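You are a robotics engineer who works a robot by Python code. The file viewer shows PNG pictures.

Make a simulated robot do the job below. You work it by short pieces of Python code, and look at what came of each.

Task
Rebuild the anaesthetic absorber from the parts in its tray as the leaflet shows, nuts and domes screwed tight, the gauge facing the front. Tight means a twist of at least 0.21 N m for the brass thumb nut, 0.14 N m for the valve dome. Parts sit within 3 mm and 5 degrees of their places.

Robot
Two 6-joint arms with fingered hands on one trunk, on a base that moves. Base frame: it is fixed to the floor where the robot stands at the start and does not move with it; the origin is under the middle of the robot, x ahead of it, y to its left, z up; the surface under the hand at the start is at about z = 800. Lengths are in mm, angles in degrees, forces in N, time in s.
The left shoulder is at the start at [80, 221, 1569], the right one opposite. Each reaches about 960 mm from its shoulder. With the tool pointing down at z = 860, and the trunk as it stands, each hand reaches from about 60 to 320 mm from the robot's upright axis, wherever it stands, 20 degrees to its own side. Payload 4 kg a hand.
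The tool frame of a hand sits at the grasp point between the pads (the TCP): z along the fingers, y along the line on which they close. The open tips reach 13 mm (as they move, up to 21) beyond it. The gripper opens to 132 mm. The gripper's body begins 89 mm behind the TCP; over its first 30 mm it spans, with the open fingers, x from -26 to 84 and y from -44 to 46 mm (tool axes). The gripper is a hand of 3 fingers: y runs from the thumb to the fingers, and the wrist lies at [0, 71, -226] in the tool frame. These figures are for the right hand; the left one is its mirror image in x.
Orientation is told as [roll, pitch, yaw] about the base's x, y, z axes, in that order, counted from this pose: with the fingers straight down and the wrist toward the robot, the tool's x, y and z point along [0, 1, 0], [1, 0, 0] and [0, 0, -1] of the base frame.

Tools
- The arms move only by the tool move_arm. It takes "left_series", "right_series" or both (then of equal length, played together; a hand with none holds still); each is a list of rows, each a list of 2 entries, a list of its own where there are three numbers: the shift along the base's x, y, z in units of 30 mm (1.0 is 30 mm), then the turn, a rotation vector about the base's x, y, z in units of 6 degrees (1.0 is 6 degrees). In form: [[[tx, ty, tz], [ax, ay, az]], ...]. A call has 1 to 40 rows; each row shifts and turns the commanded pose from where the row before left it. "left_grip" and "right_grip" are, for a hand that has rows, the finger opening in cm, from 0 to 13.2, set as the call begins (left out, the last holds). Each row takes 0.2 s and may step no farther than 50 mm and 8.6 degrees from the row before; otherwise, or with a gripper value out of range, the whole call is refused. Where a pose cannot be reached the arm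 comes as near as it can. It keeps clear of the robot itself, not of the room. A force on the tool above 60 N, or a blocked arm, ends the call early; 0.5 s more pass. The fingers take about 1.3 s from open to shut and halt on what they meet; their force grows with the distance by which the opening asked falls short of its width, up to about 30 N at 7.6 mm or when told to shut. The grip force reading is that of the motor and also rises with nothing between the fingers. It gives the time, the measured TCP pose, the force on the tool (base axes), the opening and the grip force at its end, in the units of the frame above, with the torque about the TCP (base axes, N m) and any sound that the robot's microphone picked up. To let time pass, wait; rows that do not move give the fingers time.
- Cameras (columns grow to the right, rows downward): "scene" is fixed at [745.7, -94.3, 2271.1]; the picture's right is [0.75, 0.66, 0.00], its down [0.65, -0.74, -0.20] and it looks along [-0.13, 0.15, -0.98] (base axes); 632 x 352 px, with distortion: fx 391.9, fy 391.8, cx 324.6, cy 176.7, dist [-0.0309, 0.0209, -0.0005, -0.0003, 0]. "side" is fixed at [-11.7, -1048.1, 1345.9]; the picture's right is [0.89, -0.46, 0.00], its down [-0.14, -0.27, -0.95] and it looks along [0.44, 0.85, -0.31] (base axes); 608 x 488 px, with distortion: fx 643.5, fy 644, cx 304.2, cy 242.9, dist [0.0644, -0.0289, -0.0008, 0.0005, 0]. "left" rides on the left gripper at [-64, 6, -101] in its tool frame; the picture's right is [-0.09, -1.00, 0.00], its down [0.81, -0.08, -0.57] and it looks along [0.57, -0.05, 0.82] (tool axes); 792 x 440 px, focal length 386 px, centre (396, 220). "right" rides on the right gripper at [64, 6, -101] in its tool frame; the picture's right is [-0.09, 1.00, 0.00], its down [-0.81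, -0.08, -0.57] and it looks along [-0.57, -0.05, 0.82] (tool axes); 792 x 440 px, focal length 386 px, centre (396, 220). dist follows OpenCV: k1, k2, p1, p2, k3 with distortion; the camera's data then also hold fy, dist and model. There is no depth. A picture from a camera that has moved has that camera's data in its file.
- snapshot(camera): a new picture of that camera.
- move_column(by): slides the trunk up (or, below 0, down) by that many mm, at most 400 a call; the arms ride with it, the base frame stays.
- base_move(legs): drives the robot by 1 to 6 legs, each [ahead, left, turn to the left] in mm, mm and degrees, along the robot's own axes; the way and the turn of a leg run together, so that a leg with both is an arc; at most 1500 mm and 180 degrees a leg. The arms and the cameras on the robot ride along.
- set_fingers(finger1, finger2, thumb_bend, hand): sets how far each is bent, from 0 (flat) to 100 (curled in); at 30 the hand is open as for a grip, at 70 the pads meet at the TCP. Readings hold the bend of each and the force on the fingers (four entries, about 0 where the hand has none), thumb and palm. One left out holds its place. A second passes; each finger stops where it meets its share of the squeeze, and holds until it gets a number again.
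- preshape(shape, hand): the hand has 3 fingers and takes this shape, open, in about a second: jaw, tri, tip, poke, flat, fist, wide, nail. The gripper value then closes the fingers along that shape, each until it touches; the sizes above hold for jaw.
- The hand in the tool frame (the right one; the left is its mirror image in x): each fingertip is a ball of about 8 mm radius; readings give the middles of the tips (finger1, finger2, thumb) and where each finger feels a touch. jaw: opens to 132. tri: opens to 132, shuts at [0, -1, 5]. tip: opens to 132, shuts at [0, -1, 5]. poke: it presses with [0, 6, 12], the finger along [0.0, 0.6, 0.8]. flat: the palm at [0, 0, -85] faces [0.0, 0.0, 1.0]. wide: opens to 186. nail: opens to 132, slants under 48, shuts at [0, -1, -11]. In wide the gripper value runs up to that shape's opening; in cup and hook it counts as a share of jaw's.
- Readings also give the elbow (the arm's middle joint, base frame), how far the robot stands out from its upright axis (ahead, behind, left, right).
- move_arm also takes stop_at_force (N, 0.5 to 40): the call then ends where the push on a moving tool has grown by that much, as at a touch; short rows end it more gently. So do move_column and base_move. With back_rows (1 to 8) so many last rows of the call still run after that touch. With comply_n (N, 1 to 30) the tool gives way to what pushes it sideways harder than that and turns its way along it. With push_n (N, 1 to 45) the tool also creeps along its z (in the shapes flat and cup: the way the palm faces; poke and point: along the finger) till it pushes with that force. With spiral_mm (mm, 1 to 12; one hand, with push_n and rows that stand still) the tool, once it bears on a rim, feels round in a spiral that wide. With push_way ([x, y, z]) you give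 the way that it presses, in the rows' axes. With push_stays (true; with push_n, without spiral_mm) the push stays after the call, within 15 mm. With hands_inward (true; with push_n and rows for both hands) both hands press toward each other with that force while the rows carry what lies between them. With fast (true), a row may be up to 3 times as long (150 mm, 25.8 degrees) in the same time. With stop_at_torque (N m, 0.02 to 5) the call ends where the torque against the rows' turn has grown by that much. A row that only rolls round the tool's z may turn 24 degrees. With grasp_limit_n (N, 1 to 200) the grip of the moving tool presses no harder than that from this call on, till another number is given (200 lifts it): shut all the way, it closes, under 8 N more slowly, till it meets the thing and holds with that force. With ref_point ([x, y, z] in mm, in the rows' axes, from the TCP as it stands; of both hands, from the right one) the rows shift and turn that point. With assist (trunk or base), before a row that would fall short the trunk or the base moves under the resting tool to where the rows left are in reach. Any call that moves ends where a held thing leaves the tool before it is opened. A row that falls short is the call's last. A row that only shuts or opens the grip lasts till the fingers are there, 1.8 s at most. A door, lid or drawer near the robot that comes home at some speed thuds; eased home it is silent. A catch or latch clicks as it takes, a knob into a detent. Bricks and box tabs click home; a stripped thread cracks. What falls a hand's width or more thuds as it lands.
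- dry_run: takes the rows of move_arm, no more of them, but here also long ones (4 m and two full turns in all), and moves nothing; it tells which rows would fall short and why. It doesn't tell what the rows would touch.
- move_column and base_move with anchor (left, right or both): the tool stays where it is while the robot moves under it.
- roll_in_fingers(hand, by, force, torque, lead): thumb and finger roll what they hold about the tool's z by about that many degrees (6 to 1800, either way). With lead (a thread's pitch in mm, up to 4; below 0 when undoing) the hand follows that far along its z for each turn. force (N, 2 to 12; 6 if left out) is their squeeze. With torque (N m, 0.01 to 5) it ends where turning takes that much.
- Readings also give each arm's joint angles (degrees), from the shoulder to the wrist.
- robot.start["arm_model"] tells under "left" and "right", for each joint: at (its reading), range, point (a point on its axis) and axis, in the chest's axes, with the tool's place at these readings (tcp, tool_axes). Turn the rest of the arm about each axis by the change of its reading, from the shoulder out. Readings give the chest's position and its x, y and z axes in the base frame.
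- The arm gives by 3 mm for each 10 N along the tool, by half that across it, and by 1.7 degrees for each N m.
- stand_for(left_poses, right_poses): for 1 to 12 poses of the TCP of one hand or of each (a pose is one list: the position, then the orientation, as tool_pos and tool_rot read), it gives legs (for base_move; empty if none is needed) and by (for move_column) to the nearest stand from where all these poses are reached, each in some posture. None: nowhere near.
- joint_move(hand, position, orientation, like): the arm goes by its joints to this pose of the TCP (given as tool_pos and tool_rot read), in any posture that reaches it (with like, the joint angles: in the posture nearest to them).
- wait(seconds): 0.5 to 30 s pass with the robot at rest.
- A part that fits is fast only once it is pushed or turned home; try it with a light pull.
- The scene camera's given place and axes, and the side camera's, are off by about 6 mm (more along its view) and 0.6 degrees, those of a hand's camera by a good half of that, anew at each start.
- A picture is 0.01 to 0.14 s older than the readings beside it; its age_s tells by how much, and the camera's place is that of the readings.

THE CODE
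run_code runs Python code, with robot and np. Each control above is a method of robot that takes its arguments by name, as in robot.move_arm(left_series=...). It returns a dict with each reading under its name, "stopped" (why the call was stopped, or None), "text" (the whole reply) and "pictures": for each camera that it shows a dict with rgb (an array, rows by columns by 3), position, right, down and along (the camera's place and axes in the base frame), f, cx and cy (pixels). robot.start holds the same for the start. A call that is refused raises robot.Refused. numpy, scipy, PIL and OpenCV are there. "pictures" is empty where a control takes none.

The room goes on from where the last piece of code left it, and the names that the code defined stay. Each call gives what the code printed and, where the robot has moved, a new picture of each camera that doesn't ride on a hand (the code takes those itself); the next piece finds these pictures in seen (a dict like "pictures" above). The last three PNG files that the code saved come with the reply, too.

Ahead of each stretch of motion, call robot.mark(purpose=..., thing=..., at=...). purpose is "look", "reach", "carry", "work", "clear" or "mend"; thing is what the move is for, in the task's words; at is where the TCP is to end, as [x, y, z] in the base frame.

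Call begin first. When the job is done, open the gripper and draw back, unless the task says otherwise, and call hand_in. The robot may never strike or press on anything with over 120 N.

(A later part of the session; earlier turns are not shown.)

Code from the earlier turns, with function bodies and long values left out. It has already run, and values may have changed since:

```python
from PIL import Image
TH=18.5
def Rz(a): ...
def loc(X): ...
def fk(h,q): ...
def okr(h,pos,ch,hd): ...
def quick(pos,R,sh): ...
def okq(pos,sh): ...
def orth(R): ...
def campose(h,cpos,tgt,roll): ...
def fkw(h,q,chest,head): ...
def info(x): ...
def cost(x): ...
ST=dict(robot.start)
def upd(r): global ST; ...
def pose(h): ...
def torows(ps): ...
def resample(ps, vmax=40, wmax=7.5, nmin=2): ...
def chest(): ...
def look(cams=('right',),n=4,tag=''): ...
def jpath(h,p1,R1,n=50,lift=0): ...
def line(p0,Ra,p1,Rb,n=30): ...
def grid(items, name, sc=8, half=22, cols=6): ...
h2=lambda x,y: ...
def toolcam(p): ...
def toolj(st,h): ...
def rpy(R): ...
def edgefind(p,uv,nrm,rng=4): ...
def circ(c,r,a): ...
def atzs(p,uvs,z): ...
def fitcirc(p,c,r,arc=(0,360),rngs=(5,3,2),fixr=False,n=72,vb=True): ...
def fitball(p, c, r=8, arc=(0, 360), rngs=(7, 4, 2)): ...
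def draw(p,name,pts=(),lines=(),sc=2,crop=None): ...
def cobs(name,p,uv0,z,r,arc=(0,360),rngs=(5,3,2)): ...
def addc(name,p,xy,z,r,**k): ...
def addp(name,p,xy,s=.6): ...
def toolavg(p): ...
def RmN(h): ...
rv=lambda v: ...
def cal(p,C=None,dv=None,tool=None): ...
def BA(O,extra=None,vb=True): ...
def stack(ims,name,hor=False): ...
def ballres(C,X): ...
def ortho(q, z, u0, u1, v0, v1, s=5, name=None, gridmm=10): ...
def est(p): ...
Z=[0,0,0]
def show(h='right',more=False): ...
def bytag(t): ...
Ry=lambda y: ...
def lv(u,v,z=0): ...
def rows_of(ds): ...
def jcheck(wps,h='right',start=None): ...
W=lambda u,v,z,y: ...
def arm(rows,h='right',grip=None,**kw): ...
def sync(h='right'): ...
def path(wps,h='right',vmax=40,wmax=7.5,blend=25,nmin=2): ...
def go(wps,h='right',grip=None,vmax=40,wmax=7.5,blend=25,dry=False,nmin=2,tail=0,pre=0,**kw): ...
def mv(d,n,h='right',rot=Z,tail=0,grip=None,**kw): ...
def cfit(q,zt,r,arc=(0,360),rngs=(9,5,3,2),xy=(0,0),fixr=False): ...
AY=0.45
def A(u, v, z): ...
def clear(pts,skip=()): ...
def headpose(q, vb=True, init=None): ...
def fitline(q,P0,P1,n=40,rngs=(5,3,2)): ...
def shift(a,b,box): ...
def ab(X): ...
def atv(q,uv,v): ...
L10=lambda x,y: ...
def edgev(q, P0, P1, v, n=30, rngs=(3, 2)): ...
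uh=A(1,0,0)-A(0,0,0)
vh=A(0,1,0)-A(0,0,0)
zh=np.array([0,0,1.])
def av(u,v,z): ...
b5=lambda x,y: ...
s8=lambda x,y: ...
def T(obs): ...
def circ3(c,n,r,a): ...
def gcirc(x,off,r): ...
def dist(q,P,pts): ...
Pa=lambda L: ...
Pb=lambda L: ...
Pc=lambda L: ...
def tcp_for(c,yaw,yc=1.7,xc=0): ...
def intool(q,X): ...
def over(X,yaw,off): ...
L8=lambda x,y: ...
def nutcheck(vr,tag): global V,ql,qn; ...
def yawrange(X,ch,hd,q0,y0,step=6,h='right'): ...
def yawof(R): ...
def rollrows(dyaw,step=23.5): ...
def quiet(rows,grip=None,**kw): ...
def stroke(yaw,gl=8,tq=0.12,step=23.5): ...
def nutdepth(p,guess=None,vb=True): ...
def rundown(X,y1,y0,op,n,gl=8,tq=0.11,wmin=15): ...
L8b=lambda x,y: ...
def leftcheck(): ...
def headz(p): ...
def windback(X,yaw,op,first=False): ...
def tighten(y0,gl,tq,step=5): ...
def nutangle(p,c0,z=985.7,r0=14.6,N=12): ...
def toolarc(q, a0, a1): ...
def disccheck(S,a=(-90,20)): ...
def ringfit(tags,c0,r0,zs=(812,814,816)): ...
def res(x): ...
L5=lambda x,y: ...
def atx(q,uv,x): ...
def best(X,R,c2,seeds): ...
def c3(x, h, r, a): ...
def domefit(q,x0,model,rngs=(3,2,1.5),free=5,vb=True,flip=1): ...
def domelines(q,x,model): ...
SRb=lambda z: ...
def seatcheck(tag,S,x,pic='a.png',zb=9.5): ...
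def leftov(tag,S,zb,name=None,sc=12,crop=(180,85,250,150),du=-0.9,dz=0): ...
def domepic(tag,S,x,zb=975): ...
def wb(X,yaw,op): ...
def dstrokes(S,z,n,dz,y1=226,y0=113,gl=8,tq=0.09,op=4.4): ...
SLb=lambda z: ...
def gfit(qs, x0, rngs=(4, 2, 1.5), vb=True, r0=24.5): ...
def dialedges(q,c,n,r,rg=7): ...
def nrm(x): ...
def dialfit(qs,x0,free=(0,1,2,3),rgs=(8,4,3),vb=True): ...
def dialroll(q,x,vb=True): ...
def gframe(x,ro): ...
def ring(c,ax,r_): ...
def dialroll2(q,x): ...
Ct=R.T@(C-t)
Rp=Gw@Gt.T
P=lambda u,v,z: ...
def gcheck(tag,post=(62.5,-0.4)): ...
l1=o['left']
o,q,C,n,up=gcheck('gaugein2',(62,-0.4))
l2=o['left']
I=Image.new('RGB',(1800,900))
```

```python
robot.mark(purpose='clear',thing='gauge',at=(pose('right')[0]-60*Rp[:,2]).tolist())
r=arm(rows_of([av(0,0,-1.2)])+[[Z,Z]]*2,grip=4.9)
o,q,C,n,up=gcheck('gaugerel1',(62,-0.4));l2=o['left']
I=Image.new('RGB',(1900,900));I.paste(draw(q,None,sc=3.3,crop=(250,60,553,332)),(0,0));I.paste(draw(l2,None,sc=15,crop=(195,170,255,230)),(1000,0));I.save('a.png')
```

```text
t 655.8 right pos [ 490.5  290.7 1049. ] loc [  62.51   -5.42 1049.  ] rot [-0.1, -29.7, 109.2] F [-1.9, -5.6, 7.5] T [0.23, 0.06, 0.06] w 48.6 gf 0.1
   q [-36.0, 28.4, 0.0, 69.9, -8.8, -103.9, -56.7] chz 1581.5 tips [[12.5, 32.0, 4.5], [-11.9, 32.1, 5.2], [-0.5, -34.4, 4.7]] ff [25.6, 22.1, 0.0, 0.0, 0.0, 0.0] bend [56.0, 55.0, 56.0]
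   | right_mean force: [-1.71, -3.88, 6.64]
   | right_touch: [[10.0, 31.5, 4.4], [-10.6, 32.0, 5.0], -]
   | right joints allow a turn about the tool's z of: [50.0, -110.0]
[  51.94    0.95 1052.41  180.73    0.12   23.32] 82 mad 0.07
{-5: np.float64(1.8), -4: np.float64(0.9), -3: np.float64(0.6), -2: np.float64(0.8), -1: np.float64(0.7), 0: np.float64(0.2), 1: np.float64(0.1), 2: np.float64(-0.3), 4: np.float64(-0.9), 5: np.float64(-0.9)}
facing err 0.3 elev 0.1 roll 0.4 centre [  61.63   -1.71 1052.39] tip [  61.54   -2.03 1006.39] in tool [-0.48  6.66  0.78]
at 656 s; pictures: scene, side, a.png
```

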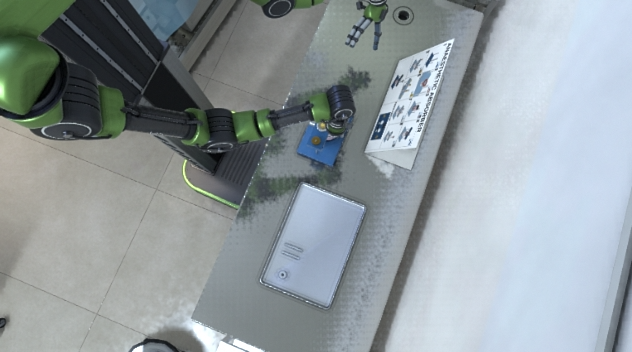

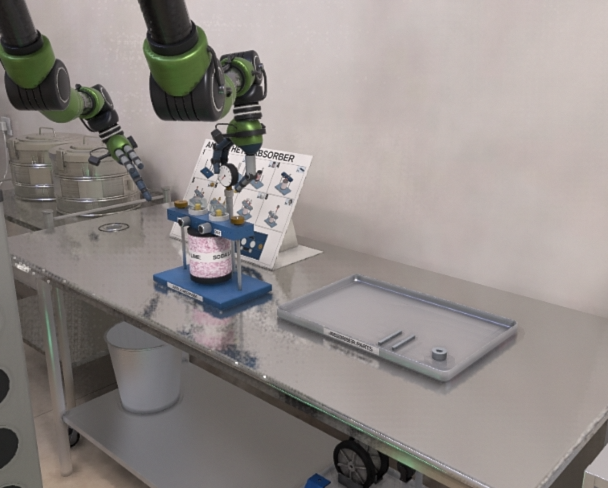

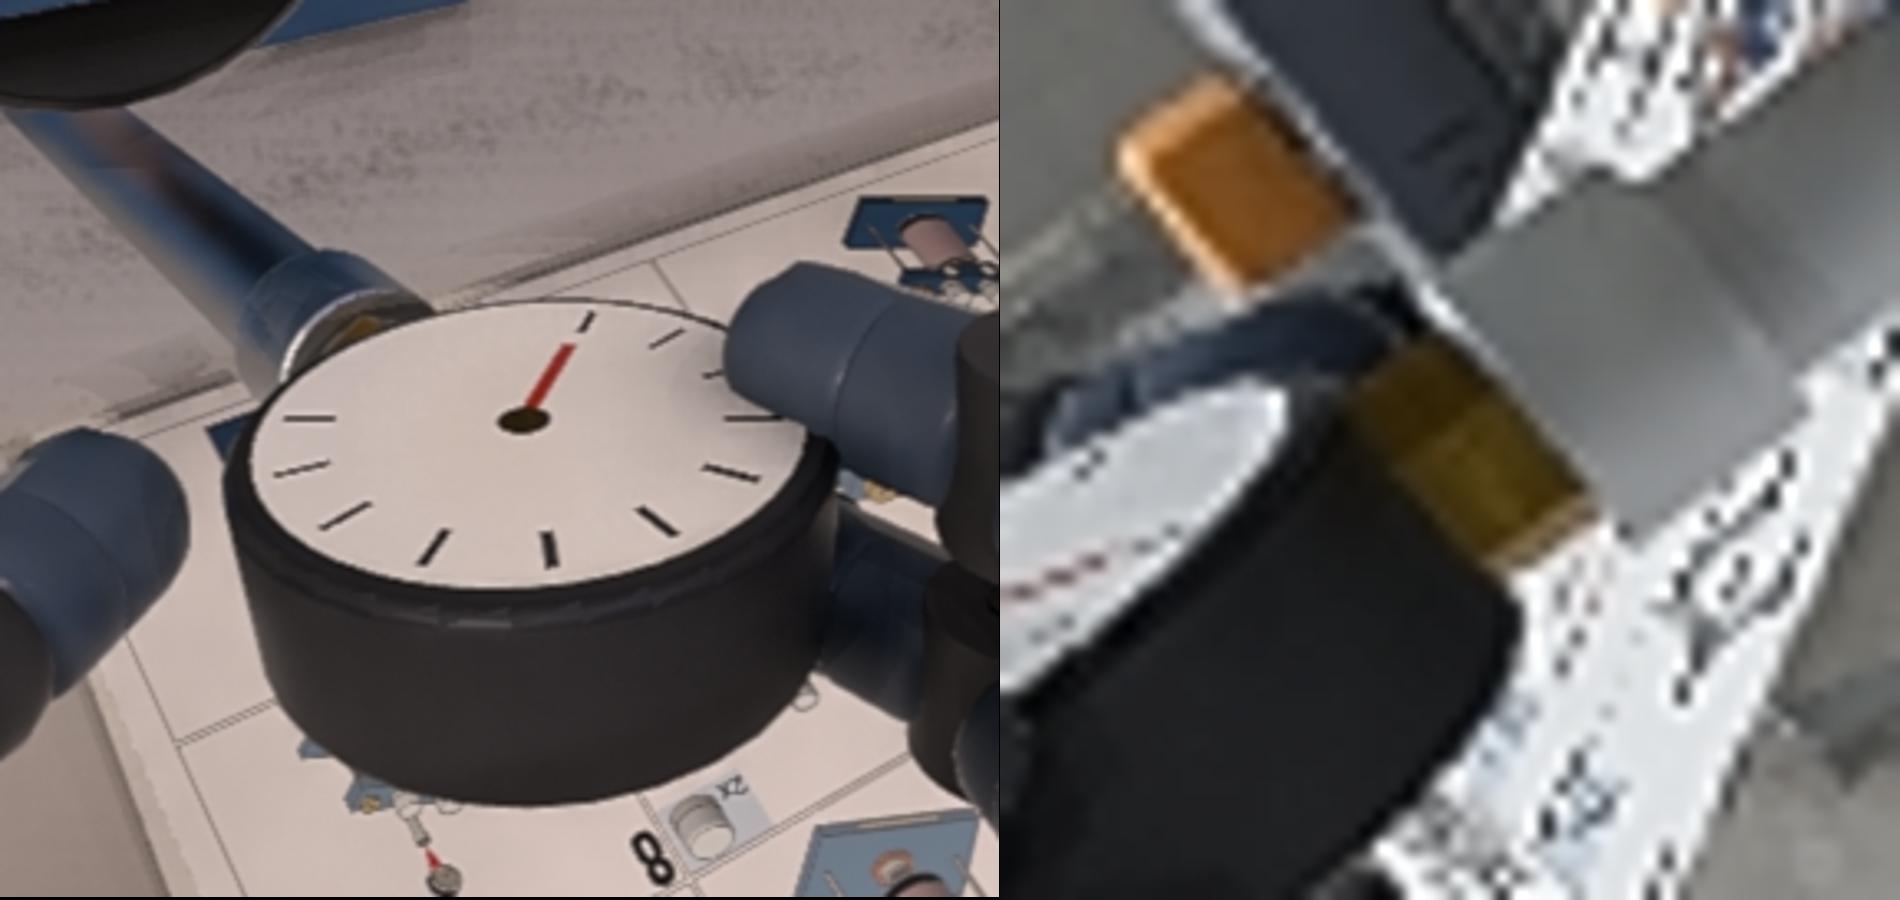

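```python
def relpic(tag):
    global Ct
    o,q,C,n,up=gcheck(tag,(62,-0.4));l2=o['left'];Ct=intool(q,C)
    I=Image.new('RGB',(1900,900));I.paste(draw(q,None,sc=3.3,crop=(250,60,553,332)),(0,0));I.paste(draw(l2,None,sc=15,crop=(195,170,255,230)),(1000,0));I.save('a.png')
    tp=np.array(ST['right_fingertips']);print('ball beyond rim',[round(float(np.hypot(*(tp[i,1:]-Ct[1:]))-26),1) for i in range(2)])
    return o,q,C,n,up
Ct=intool(q,C)
r=arm([[Z,Z]]*5,grip=5.8)
o,q,C,n,up=relpic('gaugerel2')
```

```text
t 658.7 right pos [ 490.9  287.5 1048.2] loc [  61.88   -8.58 1048.2 ] rot [0.1, -29.6, 109.1] F [1.2, -5.6, -3.0] T [-0.07, -0.05, 0.02] w 57.9 gf 0.1
   q [-35.8, 28.0, 0.0, 70.5, -8.8, -104.3, -57.0] chz 1581.5 tips [[11.5, 36.6, 5.2], [-11.2, 36.8, 5.6], [-0.2, -38.0, 4.6]] ff [24.4, 24.1, 0.1, 0.0, 0.1, 0.0] bend [53.0, 53.0, 52.0]
   | right_mean force: [1.11, -5.36, -1.97]
   | right_touch: [[9.7, 35.7, 5.0], [-9.9, 35.9, 3.7], -]
   | right joints allow a turn about the tool's z of: [40.0, -110.0]
[  51.99    1.83 1052.33  180.84    0.09   23.32] 78 mad 0.06
{-5: np.float64(1.6), -4: np.float64(0.7), -3: np.float64(0.4), -2: np.float64(0.6), -1: np.float64(0.6), 0: np.float64(0.1), 1: np.float64(-0.0), 2: np.float64(-0.2), 4: np.float64(-1.2), 5: np.float64(-1.2)}
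facing err 0.4 elev 0.1 roll 0.2 centre [  61.69   -0.81 1052.31] tip [  61.61   -1.01 1006.31] in tool [-0.53 10.47  1.69]
ball beyond rim [0.4, 0.6]
at 659 s; pictures: scene, side, a.png
```

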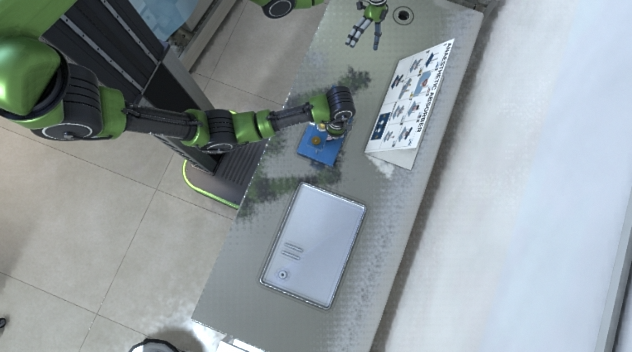

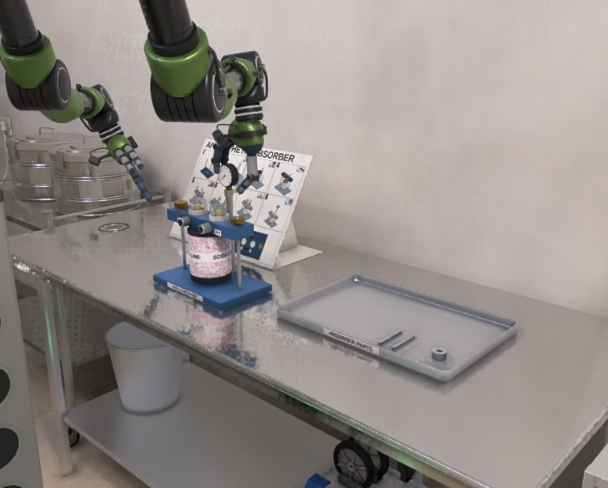

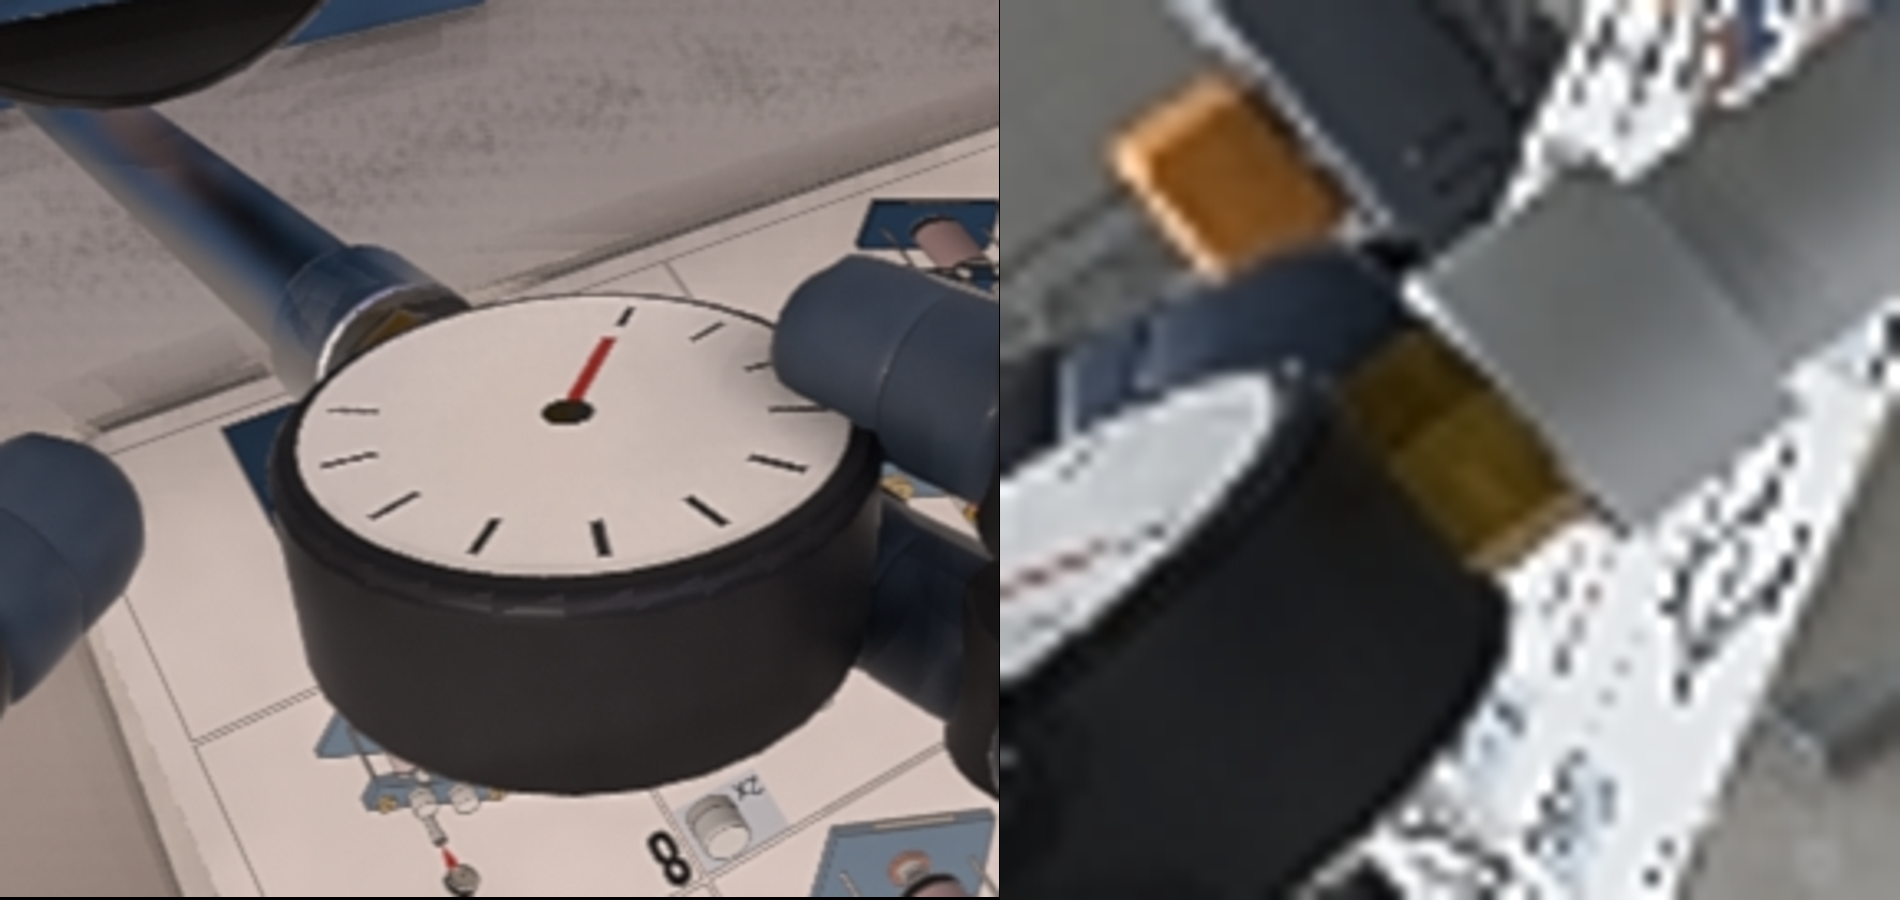

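```python
r=arm(rows_of([av(0,1.2,-1.2),av(0,2.0,-0.6),av(0,2.0,-0.3)])+[[Z,Z]]*4)
o,q,C,n,up=relpic('gaugerel3')
```

```text
t 660.7 right pos [ 489.6  289.9 1048. ] loc [  61.4    -5.89 1048.  ] rot [0.0, -29.8, 108.9] F [3.3, -19.5, 9.3] T [0.5, 0.12, 0.17] w 56.2 gf 0.1
   q [-36.1, 28.4, 0.0, 69.5, -8.6, -103.6, -56.2] chz 1579.8 tips [[12.5, 35.1, 4.8], [-12.0, 34.8, 5.0], [-0.2, -38.0, 4.6]] ff [26.5, 22.9, 0.1, 0.0, 0.0, 0.1] bend [54.0, 53.0, 52.0]
   | right_mean force: [3.2, -18.37, 7.64]
   | right_touch: [[9.8, 34.3, 2.1], [-9.7, 32.9, 1.6], -]
   | right joints allow a turn about the tool's z of: [230.0, -110.0]
[  51.73    2.04 1052.59  180.87    0.19   23.32] 82 mad 0.06
{-5: np.float64(1.8), -4: np.float64(1.0), -3: np.float64(0.6), -2: np.float64(0.8), -1: np.float64(0.8), 0: np.float64(0.3), 1: np.float64(0.2), 2: np.float64(-0.1), 4: np.float64(-0.8), 5: np.float64(-0.9)}
facing err 0.4 elev 0.2 roll 0.4 centre [  61.43   -0.59 1052.56] tip [  61.28   -0.95 1006.56] in tool [-0.63  8.85  0.42]
ball beyond rim [0.6, 0.4]
at 661 s; pictures: scene, side, a.png
```

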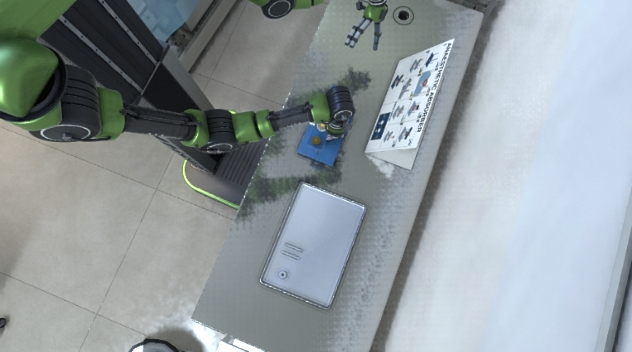

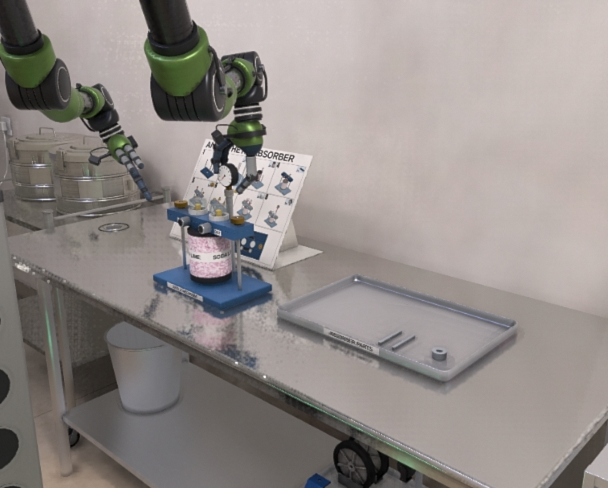

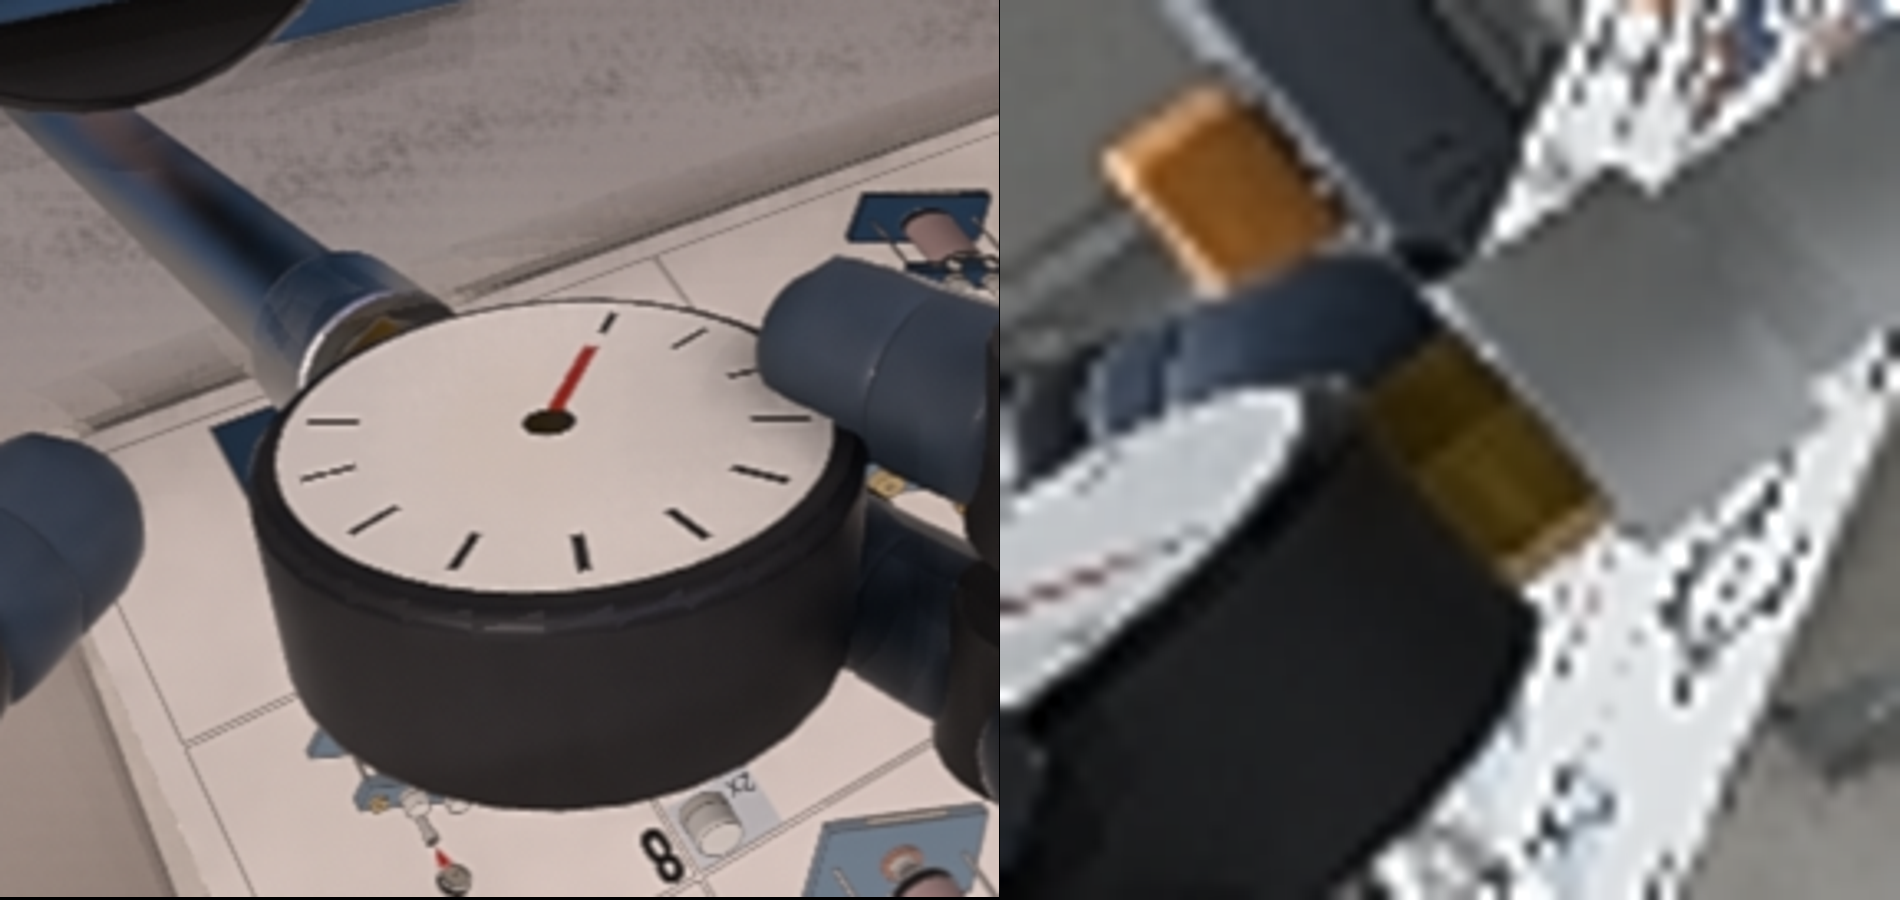

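```python
r=arm(rows_of([av(0,0,-1.2)])+[[Z,Z]]*7,grip=6.5)
o,q,C,n,up=relpic('gaugerel4')
```

```text
t 662.7 right pos [ 488.6  290.2 1047.3] loc [  60.55   -5.29 1047.3 ] rot [-0.2, -30.0, 108.9] F [2.6, -18.7, 8.2] T [0.57, 0.2, 0.19] w 64.0 gf 0.1
   q [-36.0, 28.4, 0.0, 69.4, -8.5, -103.4, -56.2] chz 1579.8 tips [[11.5, 39.6, 6.0], [-11.7, 39.9, 4.6], [-0.2, -41.8, 4.4]] ff [26.8, 23.3, 0.0, 0.1, 0.0, 0.0] bend [51.0, 50.0, 51.0]
   | right_mean force: [3.34, -19.29, 7.03]
   | right_touch: [[10.1, 36.5, 0.9], [-9.8, 37.4, 0.3], -]
   | right joints allow a turn about the tool's z of: [230.0, -110.0]
[  50.93    5.8  1053.97  180.88    0.08   23.32] 83 mad 0.08
{-5: np.float64(2.7), -4: np.float64(1.6), -3: np.float64(1.3), -2: np.float64(1.5), -1: np.float64(1.4), 0: np.float64(0.9), 1: np.float64(0.9), 2: np.float64(0.7), 4: np.float64(-0.1), 5: np.float64(-0.3)}
facing err 0.4 elev 0.1 roll 1.1 centre [  60.66    3.17 1053.96] tip [  60.6     2.29 1007.96] in tool [-0.67 13.35  0.28]
ball beyond rim [0.9, 0.9]
at 663 s; pictures: scene, side, a.png
```

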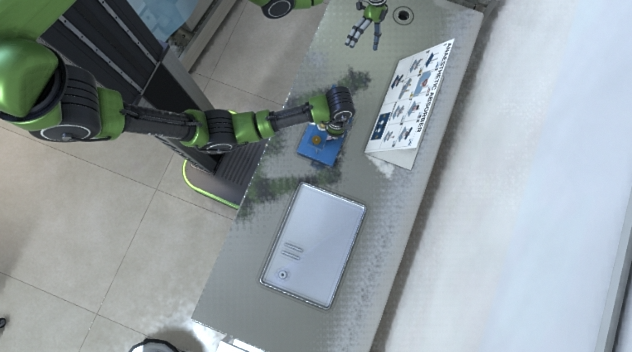

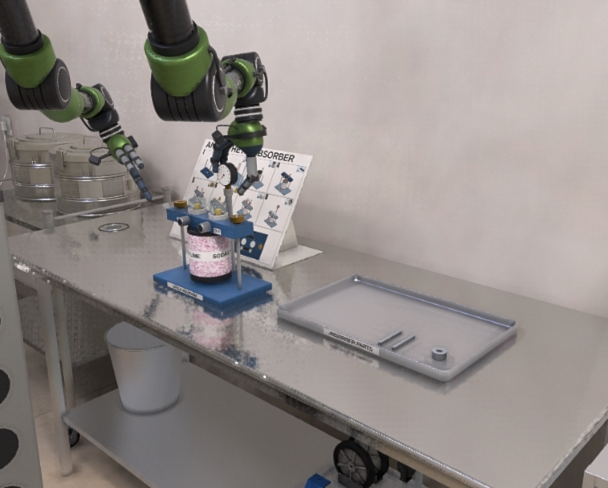

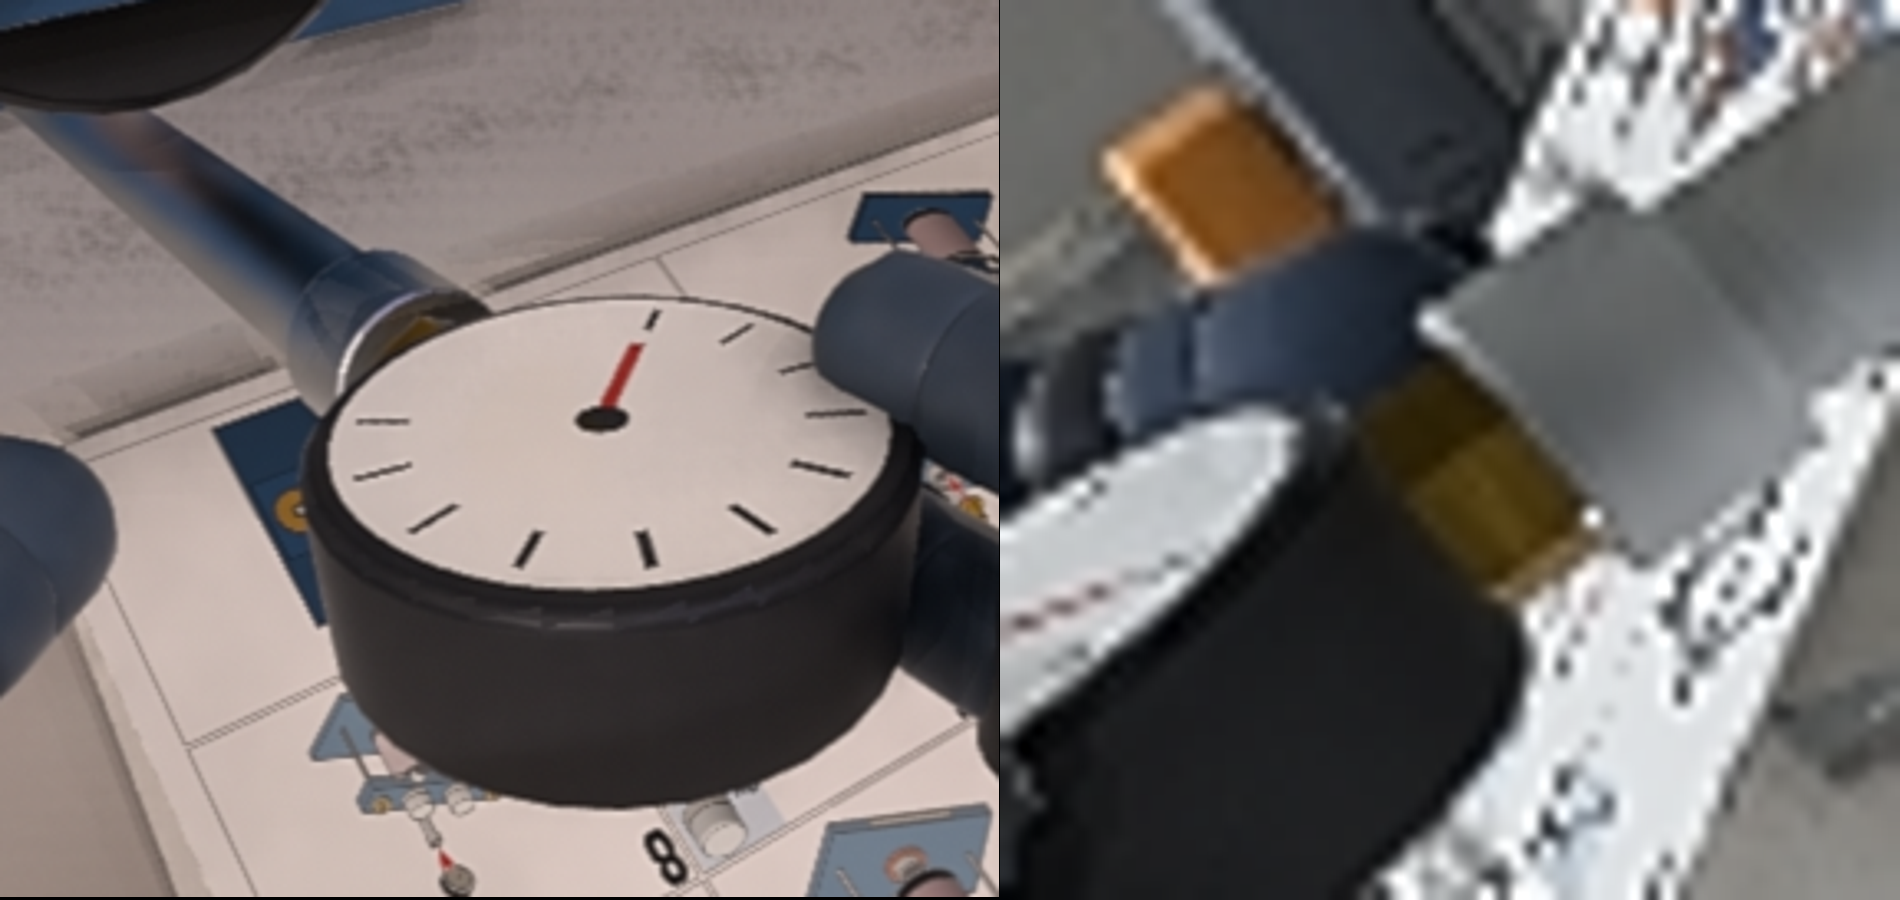

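```python
robot.mark(purpose='mend',thing='gauge',at=A(61,-10,1046).tolist())
r=arm(rows_of([av(0.3,-1.7,-0.6),av(0.2,-1.6,-0.5)]))
r=upd(robot.wait(seconds=4));show()
o,q,C,n,up=relpic('gaugerel5')
```

```text
t 663.5 right pos [ 489.4  287.5 1046. ] loc [  60.45   -8.1  1046.  ] rot [-0.2, -30.1, 108.9] F [2.4, -20.0, 8.5] T [0.56, 0.17, 0.15] w 64.3 gf 0.0
   q [-35.7, 28.0, 0.0, 69.7, -8.5, -103.3, -56.5] chz 1579.8 tips [[11.8, 40.0, 5.1], [-11.7, 39.9, 4.6], [-0.2, -41.8, 4.4]] ff [26.8, 23.1, 0.1, 0.0, 0.0, 0.0] bend [51.0, 50.0, 51.0]
   | right_touch: [[9.4, 37.4, 1.0], [-9.8, 37.5, -0.1], -]
   | right joints allow a turn about the tool's z of: [230.0, -110.0]
t 667.5 right pos [ 489.6  287.5 1045.9] loc [  60.64   -8.16 1045.9 ] rot [-0.2, -30.1, 108.8] F [3.0, -19.6, 8.3] T [0.54, 0.17, 0.14] w 64.9 gf 0.1
   q [-35.7, 28.0, 0.0, 69.8, -8.5, -103.3, -56.5] chz 1579.8 tips [[12.3, 41.6, 5.1], [-12.4, 40.9, 4.9], [-0.2, -41.8, 4.4]] ff [26.4, 23.5, 0.0, 0.0, 0.0, 0.0] bend [50.0, 50.0, 51.0]
   | right_mean force: [3.53, -19.12, 7.96]
   | right_touch: [[9.7, 37.4, -0.4], [-10.0, 38.6, -0.3], -]
[  50.79    3.03 1052.67  181.09    0.02   23.32] 81 mad 0.07
{-5: np.float64(1.6), -4: np.float64(0.9), -3: np.float64(0.6), -2: np.float64(0.7), -1: np.float64(0.6), 0: np.float64(0.2), 1: np.float64(0.0), 2: np.float64(-0.4), 4: np.float64(-0.9), 5: np.float64(-1.0)}
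facing err 0.6 elev 0.0 roll 0.4 centre [  60.49    0.44 1052.67] tip [  60.48    0.12 1006.67] in tool [-0.72 13.87  0.3 ]
ball beyond rim [2.1, 1.4]
at 667 s; pictures: scene, side, a.png
```

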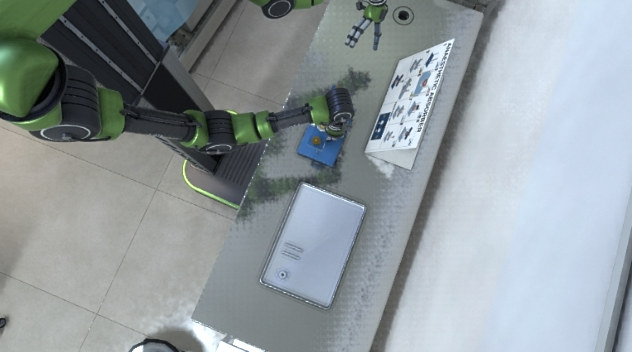

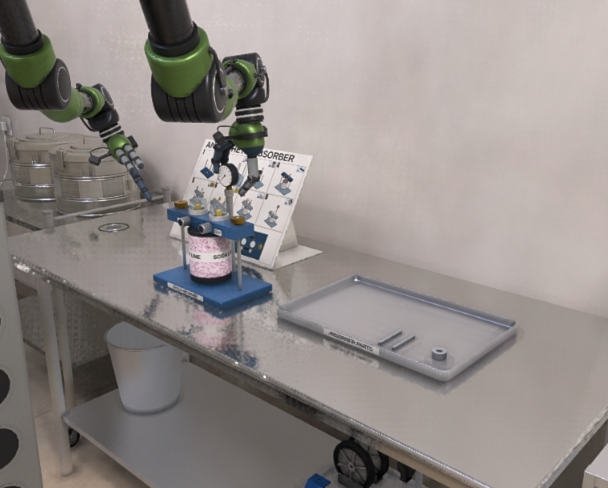

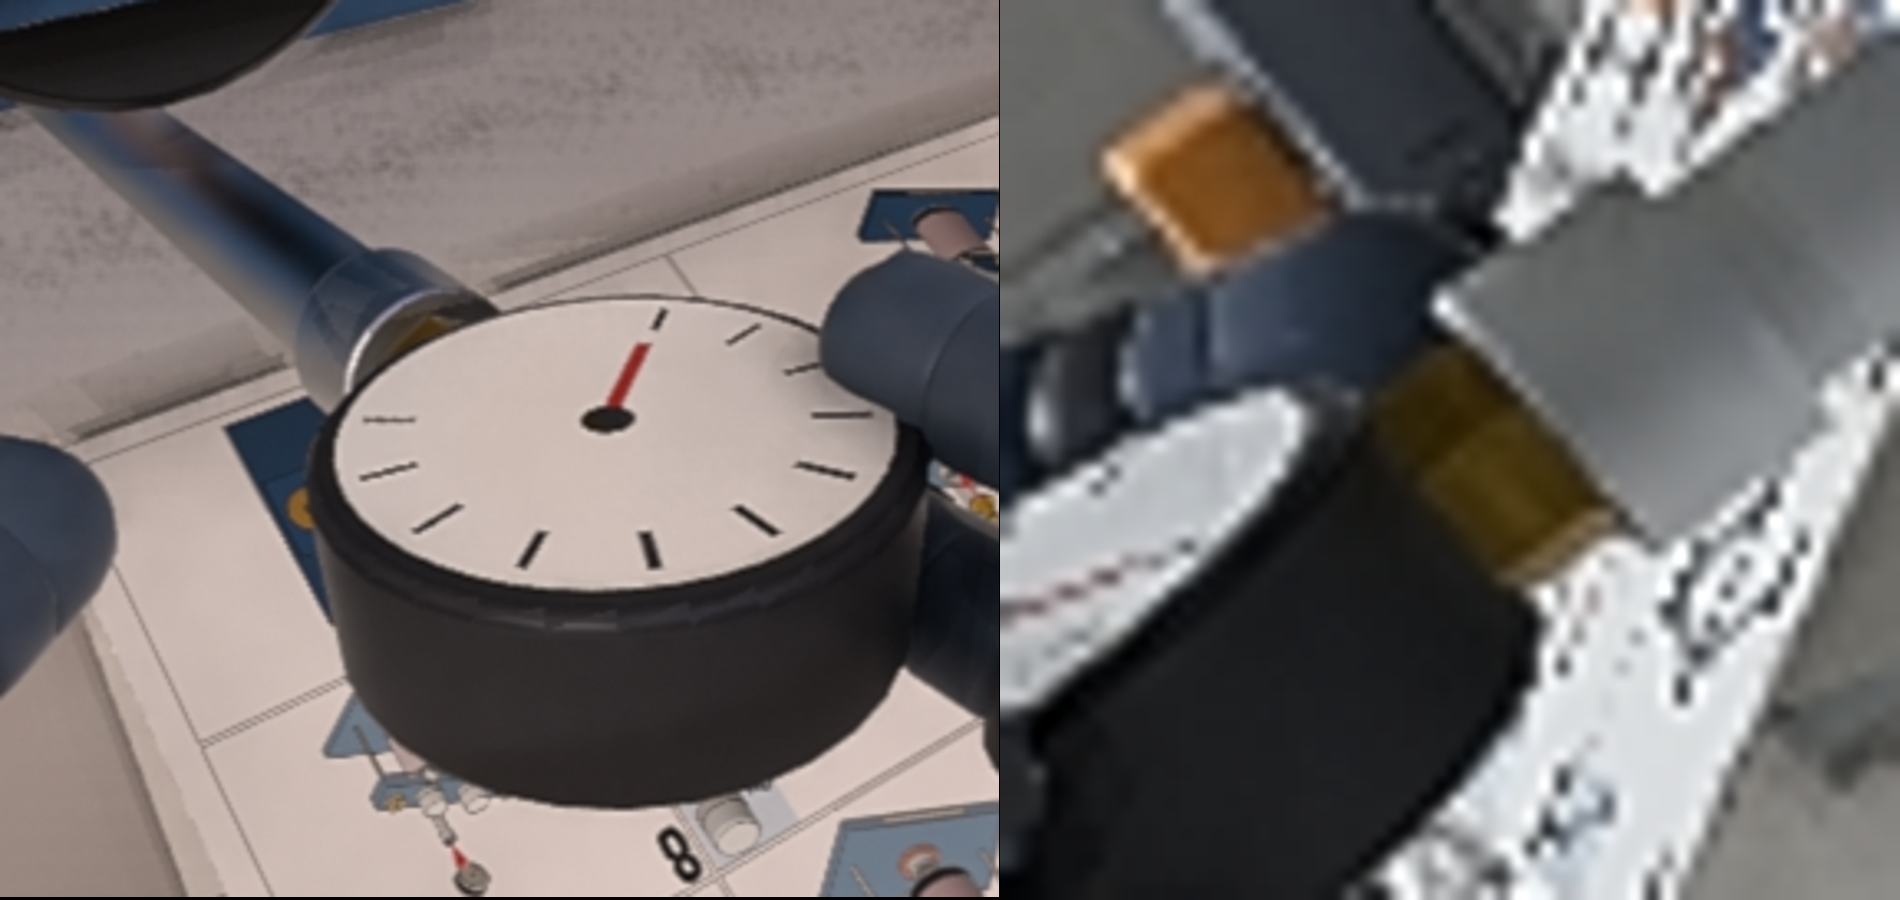

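```python
r=arm(rows_of([av(0,-1.4,-0.3),av(0,-1.3,-0.3)]))
r=upd(robot.set_fingers(finger1=45,hand='right'));sync();show()
o,q,C,n,up=relpic('gaugerel6')
```

```text
t 668.4 right pos [ 492.   285.4 1045.1] loc [  62.25  -10.92 1045.1 ] rot [-0.1, -29.9, 108.9] F [1.6, -17.0, 7.8] T [0.51, 0.12, 0.15] w 65.3 gf 0.0
   q [-35.5, 27.9, 0.0, 69.9, -8.5, -103.3, -56.7] chz 1581.5 tips [[12.3, 41.6, 5.1], [-11.7, 42.0, 4.9], [-0.2, -41.8, 4.4]] ff [26.8, 23.4, 0.1, 0.0, 0.1, 0.1] bend [50.0, 50.0, 51.0]
   | right_touch: [[10.0, 38.5, -0.1], [-10.0, 38.9, 0.4], -]
   | right joints allow a turn about the tool's z of: [230.0, -110.0]
t 669.4 right pos [ 491.6  287.8 1044.9] loc [  62.64   -8.51 1044.9 ] rot [-0.2, -29.9, 109.0] F [1.0, -13.9, 8.7] T [0.51, 0.09, 0.16] w 66.4 gf 25.0
   q [-35.6, 28.0, 0.0, 69.7, -8.6, -103.2, -56.6] chz 1580.5 tips [[11.8, 39.7, 3.2], [-12.5, 38.7, 3.4], [-0.2, -41.8, 4.4]] ff [27.0, 23.3, 0.0, 0.1, 0.0, 0.1] bend [51.0, 51.0, 51.0]
   | right_mean force: [1.29, -14.83, 8.73]
   | right_touch: [[10.4, 37.0, 0.1], [-10.6, 36.7, 0.0], -]
[  51.92    2.26 1052.28  181.03    0.07   23.32] 84 mad 0.07
{-5: np.float64(2.1), -4: np.float64(0.9), -3: np.float64(0.6), -2: np.float64(0.8), -1: np.float64(0.8), 0: np.float64(0.3), 1: np.float64(0.3), 2: np.float64(0.1), 4: np.float64(-0.8), 5: np.float64(-0.8)}
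facing err 0.6 elev 0.1 roll 0.4 centre [  61.62   -0.34 1052.27] tip [  61.57   -0.7  1006.27] in tool [-0.66 13.13 -0.57]
ball beyond rim [0.8, -0.1]
at 669 s; pictures: scene, side, a.png
```

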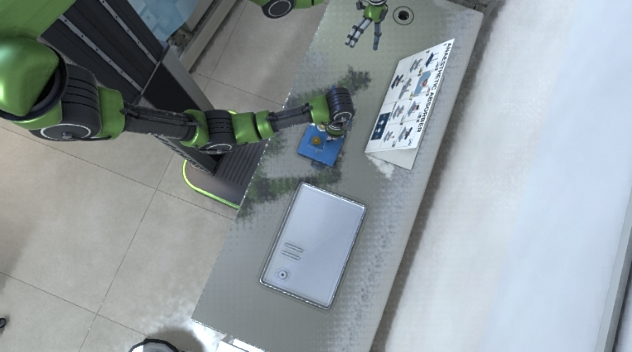

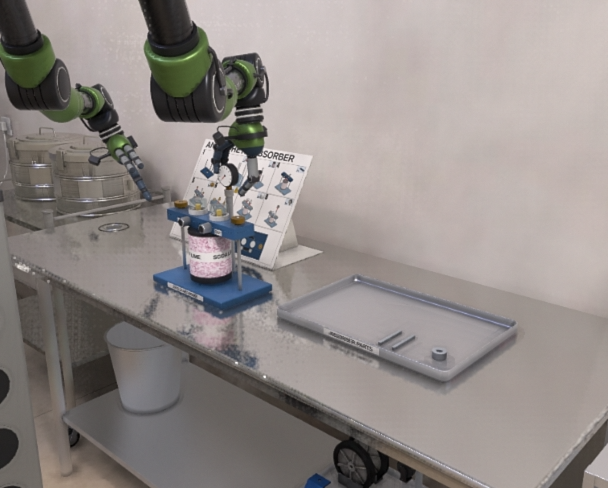

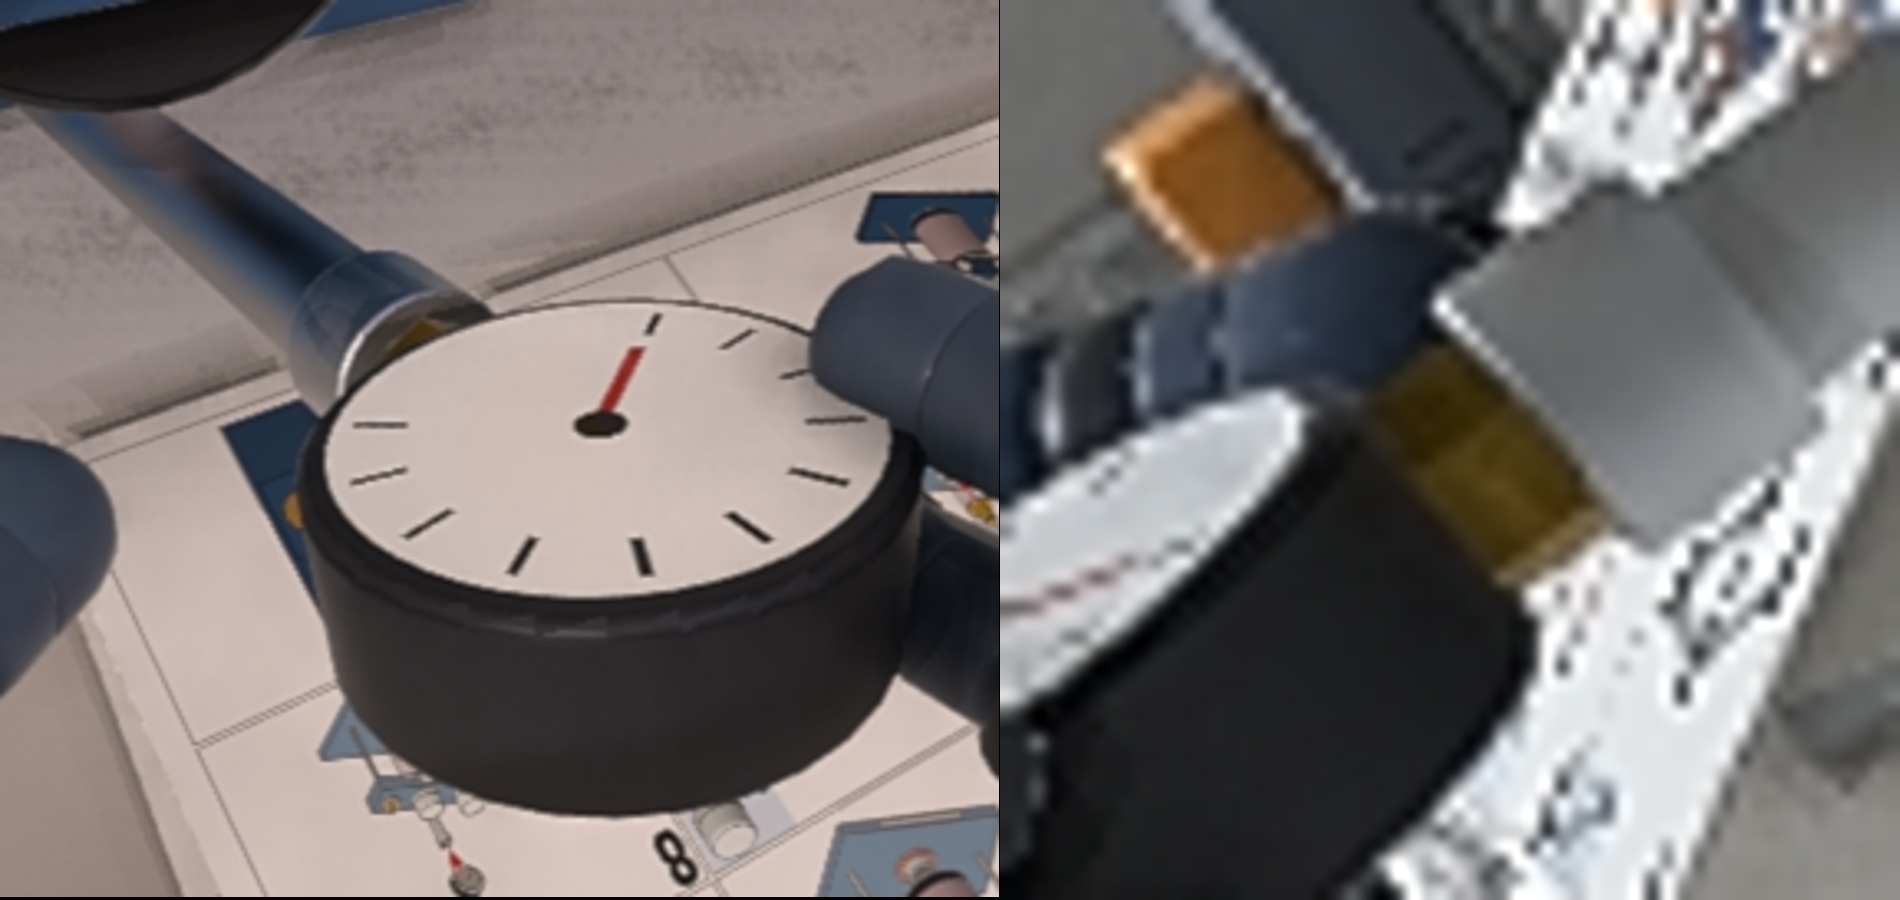

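```python
def rock(deg,feed,n=3,dy=0,grip=None,tag='rock'):
    p,R=pose('right');yax=Rp[:,1];zax=Rp[:,2]
    rows=[[((zax*feed+yax*dy)/n/30).tolist(),(yax*deg/n/6).tolist()]]*n+[[Z,Z]]*2
    r=arm(rows,grip=grip);F=np.array(ST['right_mean force']);print('F in hand axes',(Rp.T@F).round(1),'local',(F@Rz(TH)).round(1),'T',(Rp.T@np.array(ST['right_wrist_torque'])).round(2))
    return r
Cw=C.copy()
def relpic2(tag):
    global Cw
    o=look(('right','left'),4,tag);q=cal(o['right']);nl=-uh@Rz(TH)
    x,E=dialfit([q],list(loc(Cw-10*uh))+[180.9,0,23.32],free=(0,1,2,3,4),rgs=(12,8,4,3));ro=dialroll2(q,x);C,n,up=gframe(x,ro);Cw=C
    t,R=q['T'];tp=t+np.array(ST['right_fingertips'])@R.T
    print('facing err %.1f elev %.1f roll %.1f'%(x[3]-180-AY,x[4],ro),'centre',ab(C),'in tool',intool(q,C))
    for i in range(2):
        d=tp[i]-C;print(' finger',i+1,'radial %.1f'%np.hypot(d@vh,d@zh),'elev %.0f'%np.degrees(np.arctan2(d@zh,d@vh)),'u %.1f'%(d@uh))
    I=Image.new('RGB',(1900,900));I.paste(draw(q,None,pts=E,sc=2.5,crop=(220,20,620,380)),(0,0));I.paste(draw(o['left'],None,sc=15,crop=(195,170,255,230)),(1000,0));I.save('a.png')
    return o,q,C,n,up
r=rock(8,2.5,grip=6.5)
o,q,C,n,up=relpic2('gaugerock1')
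```

```text
t 671.2 right pos [ 489.6  296.1 1039.2] loc [  63.37   -0.01 1039.2 ] rot [7.8, -29.4, 109.0] F [0.5, 0.9, -0.1] T [-0.01, -0.01, 0.01] w 65.0 gf 0.0
   q [-34.7, 33.8, 0.0, 59.2, -5.9, -103.9, -61.5] chz 1581.5 tips [[11.3, 41.3, 5.5], [-12.1, 40.8, 5.9], [-0.2, -41.8, 4.4]] ff [0.0, 0.0, 0.0, 0.1, 0.0, 0.1] bend [50.0, 50.0, 51.0]
   | right_mean force: [-0.14, -1.1, 1.03]
   | right joints allow a turn about the tool's z of: [230.0, -110.0]
F in hand axes [ 0.5 -0.4 -1.4] local [-0.5 -1.   1. ] T [ 0.01 -0.   -0.01]
[  52.76    4.32 1052.05  181.17    0.15   23.32] 91 mad 0.08
{-5: np.float64(1.3), -4: np.float64(0.7), -3: np.float64(0.3), -2: np.float64(0.5), -1: np.float64(0.5), 0: np.float64(0.0), 1: np.float64(-0.0), 2: np.float64(-0.6), 3: np.float64(-1.0), 4: np.float64(-1.2), 5: np.float64(-1.2)}
facing err 0.7 elev 0.1 roll 0.0 centre [  62.47    1.73 1052.02] in tool [ 0.52  9.66 -8.38]
 finger 1 radial 33.9 elev 8 u -12.6
 finger 2 radial 35.0 elev 2 u 10.5
at 671 s; pictures: scene, side, a.png
```

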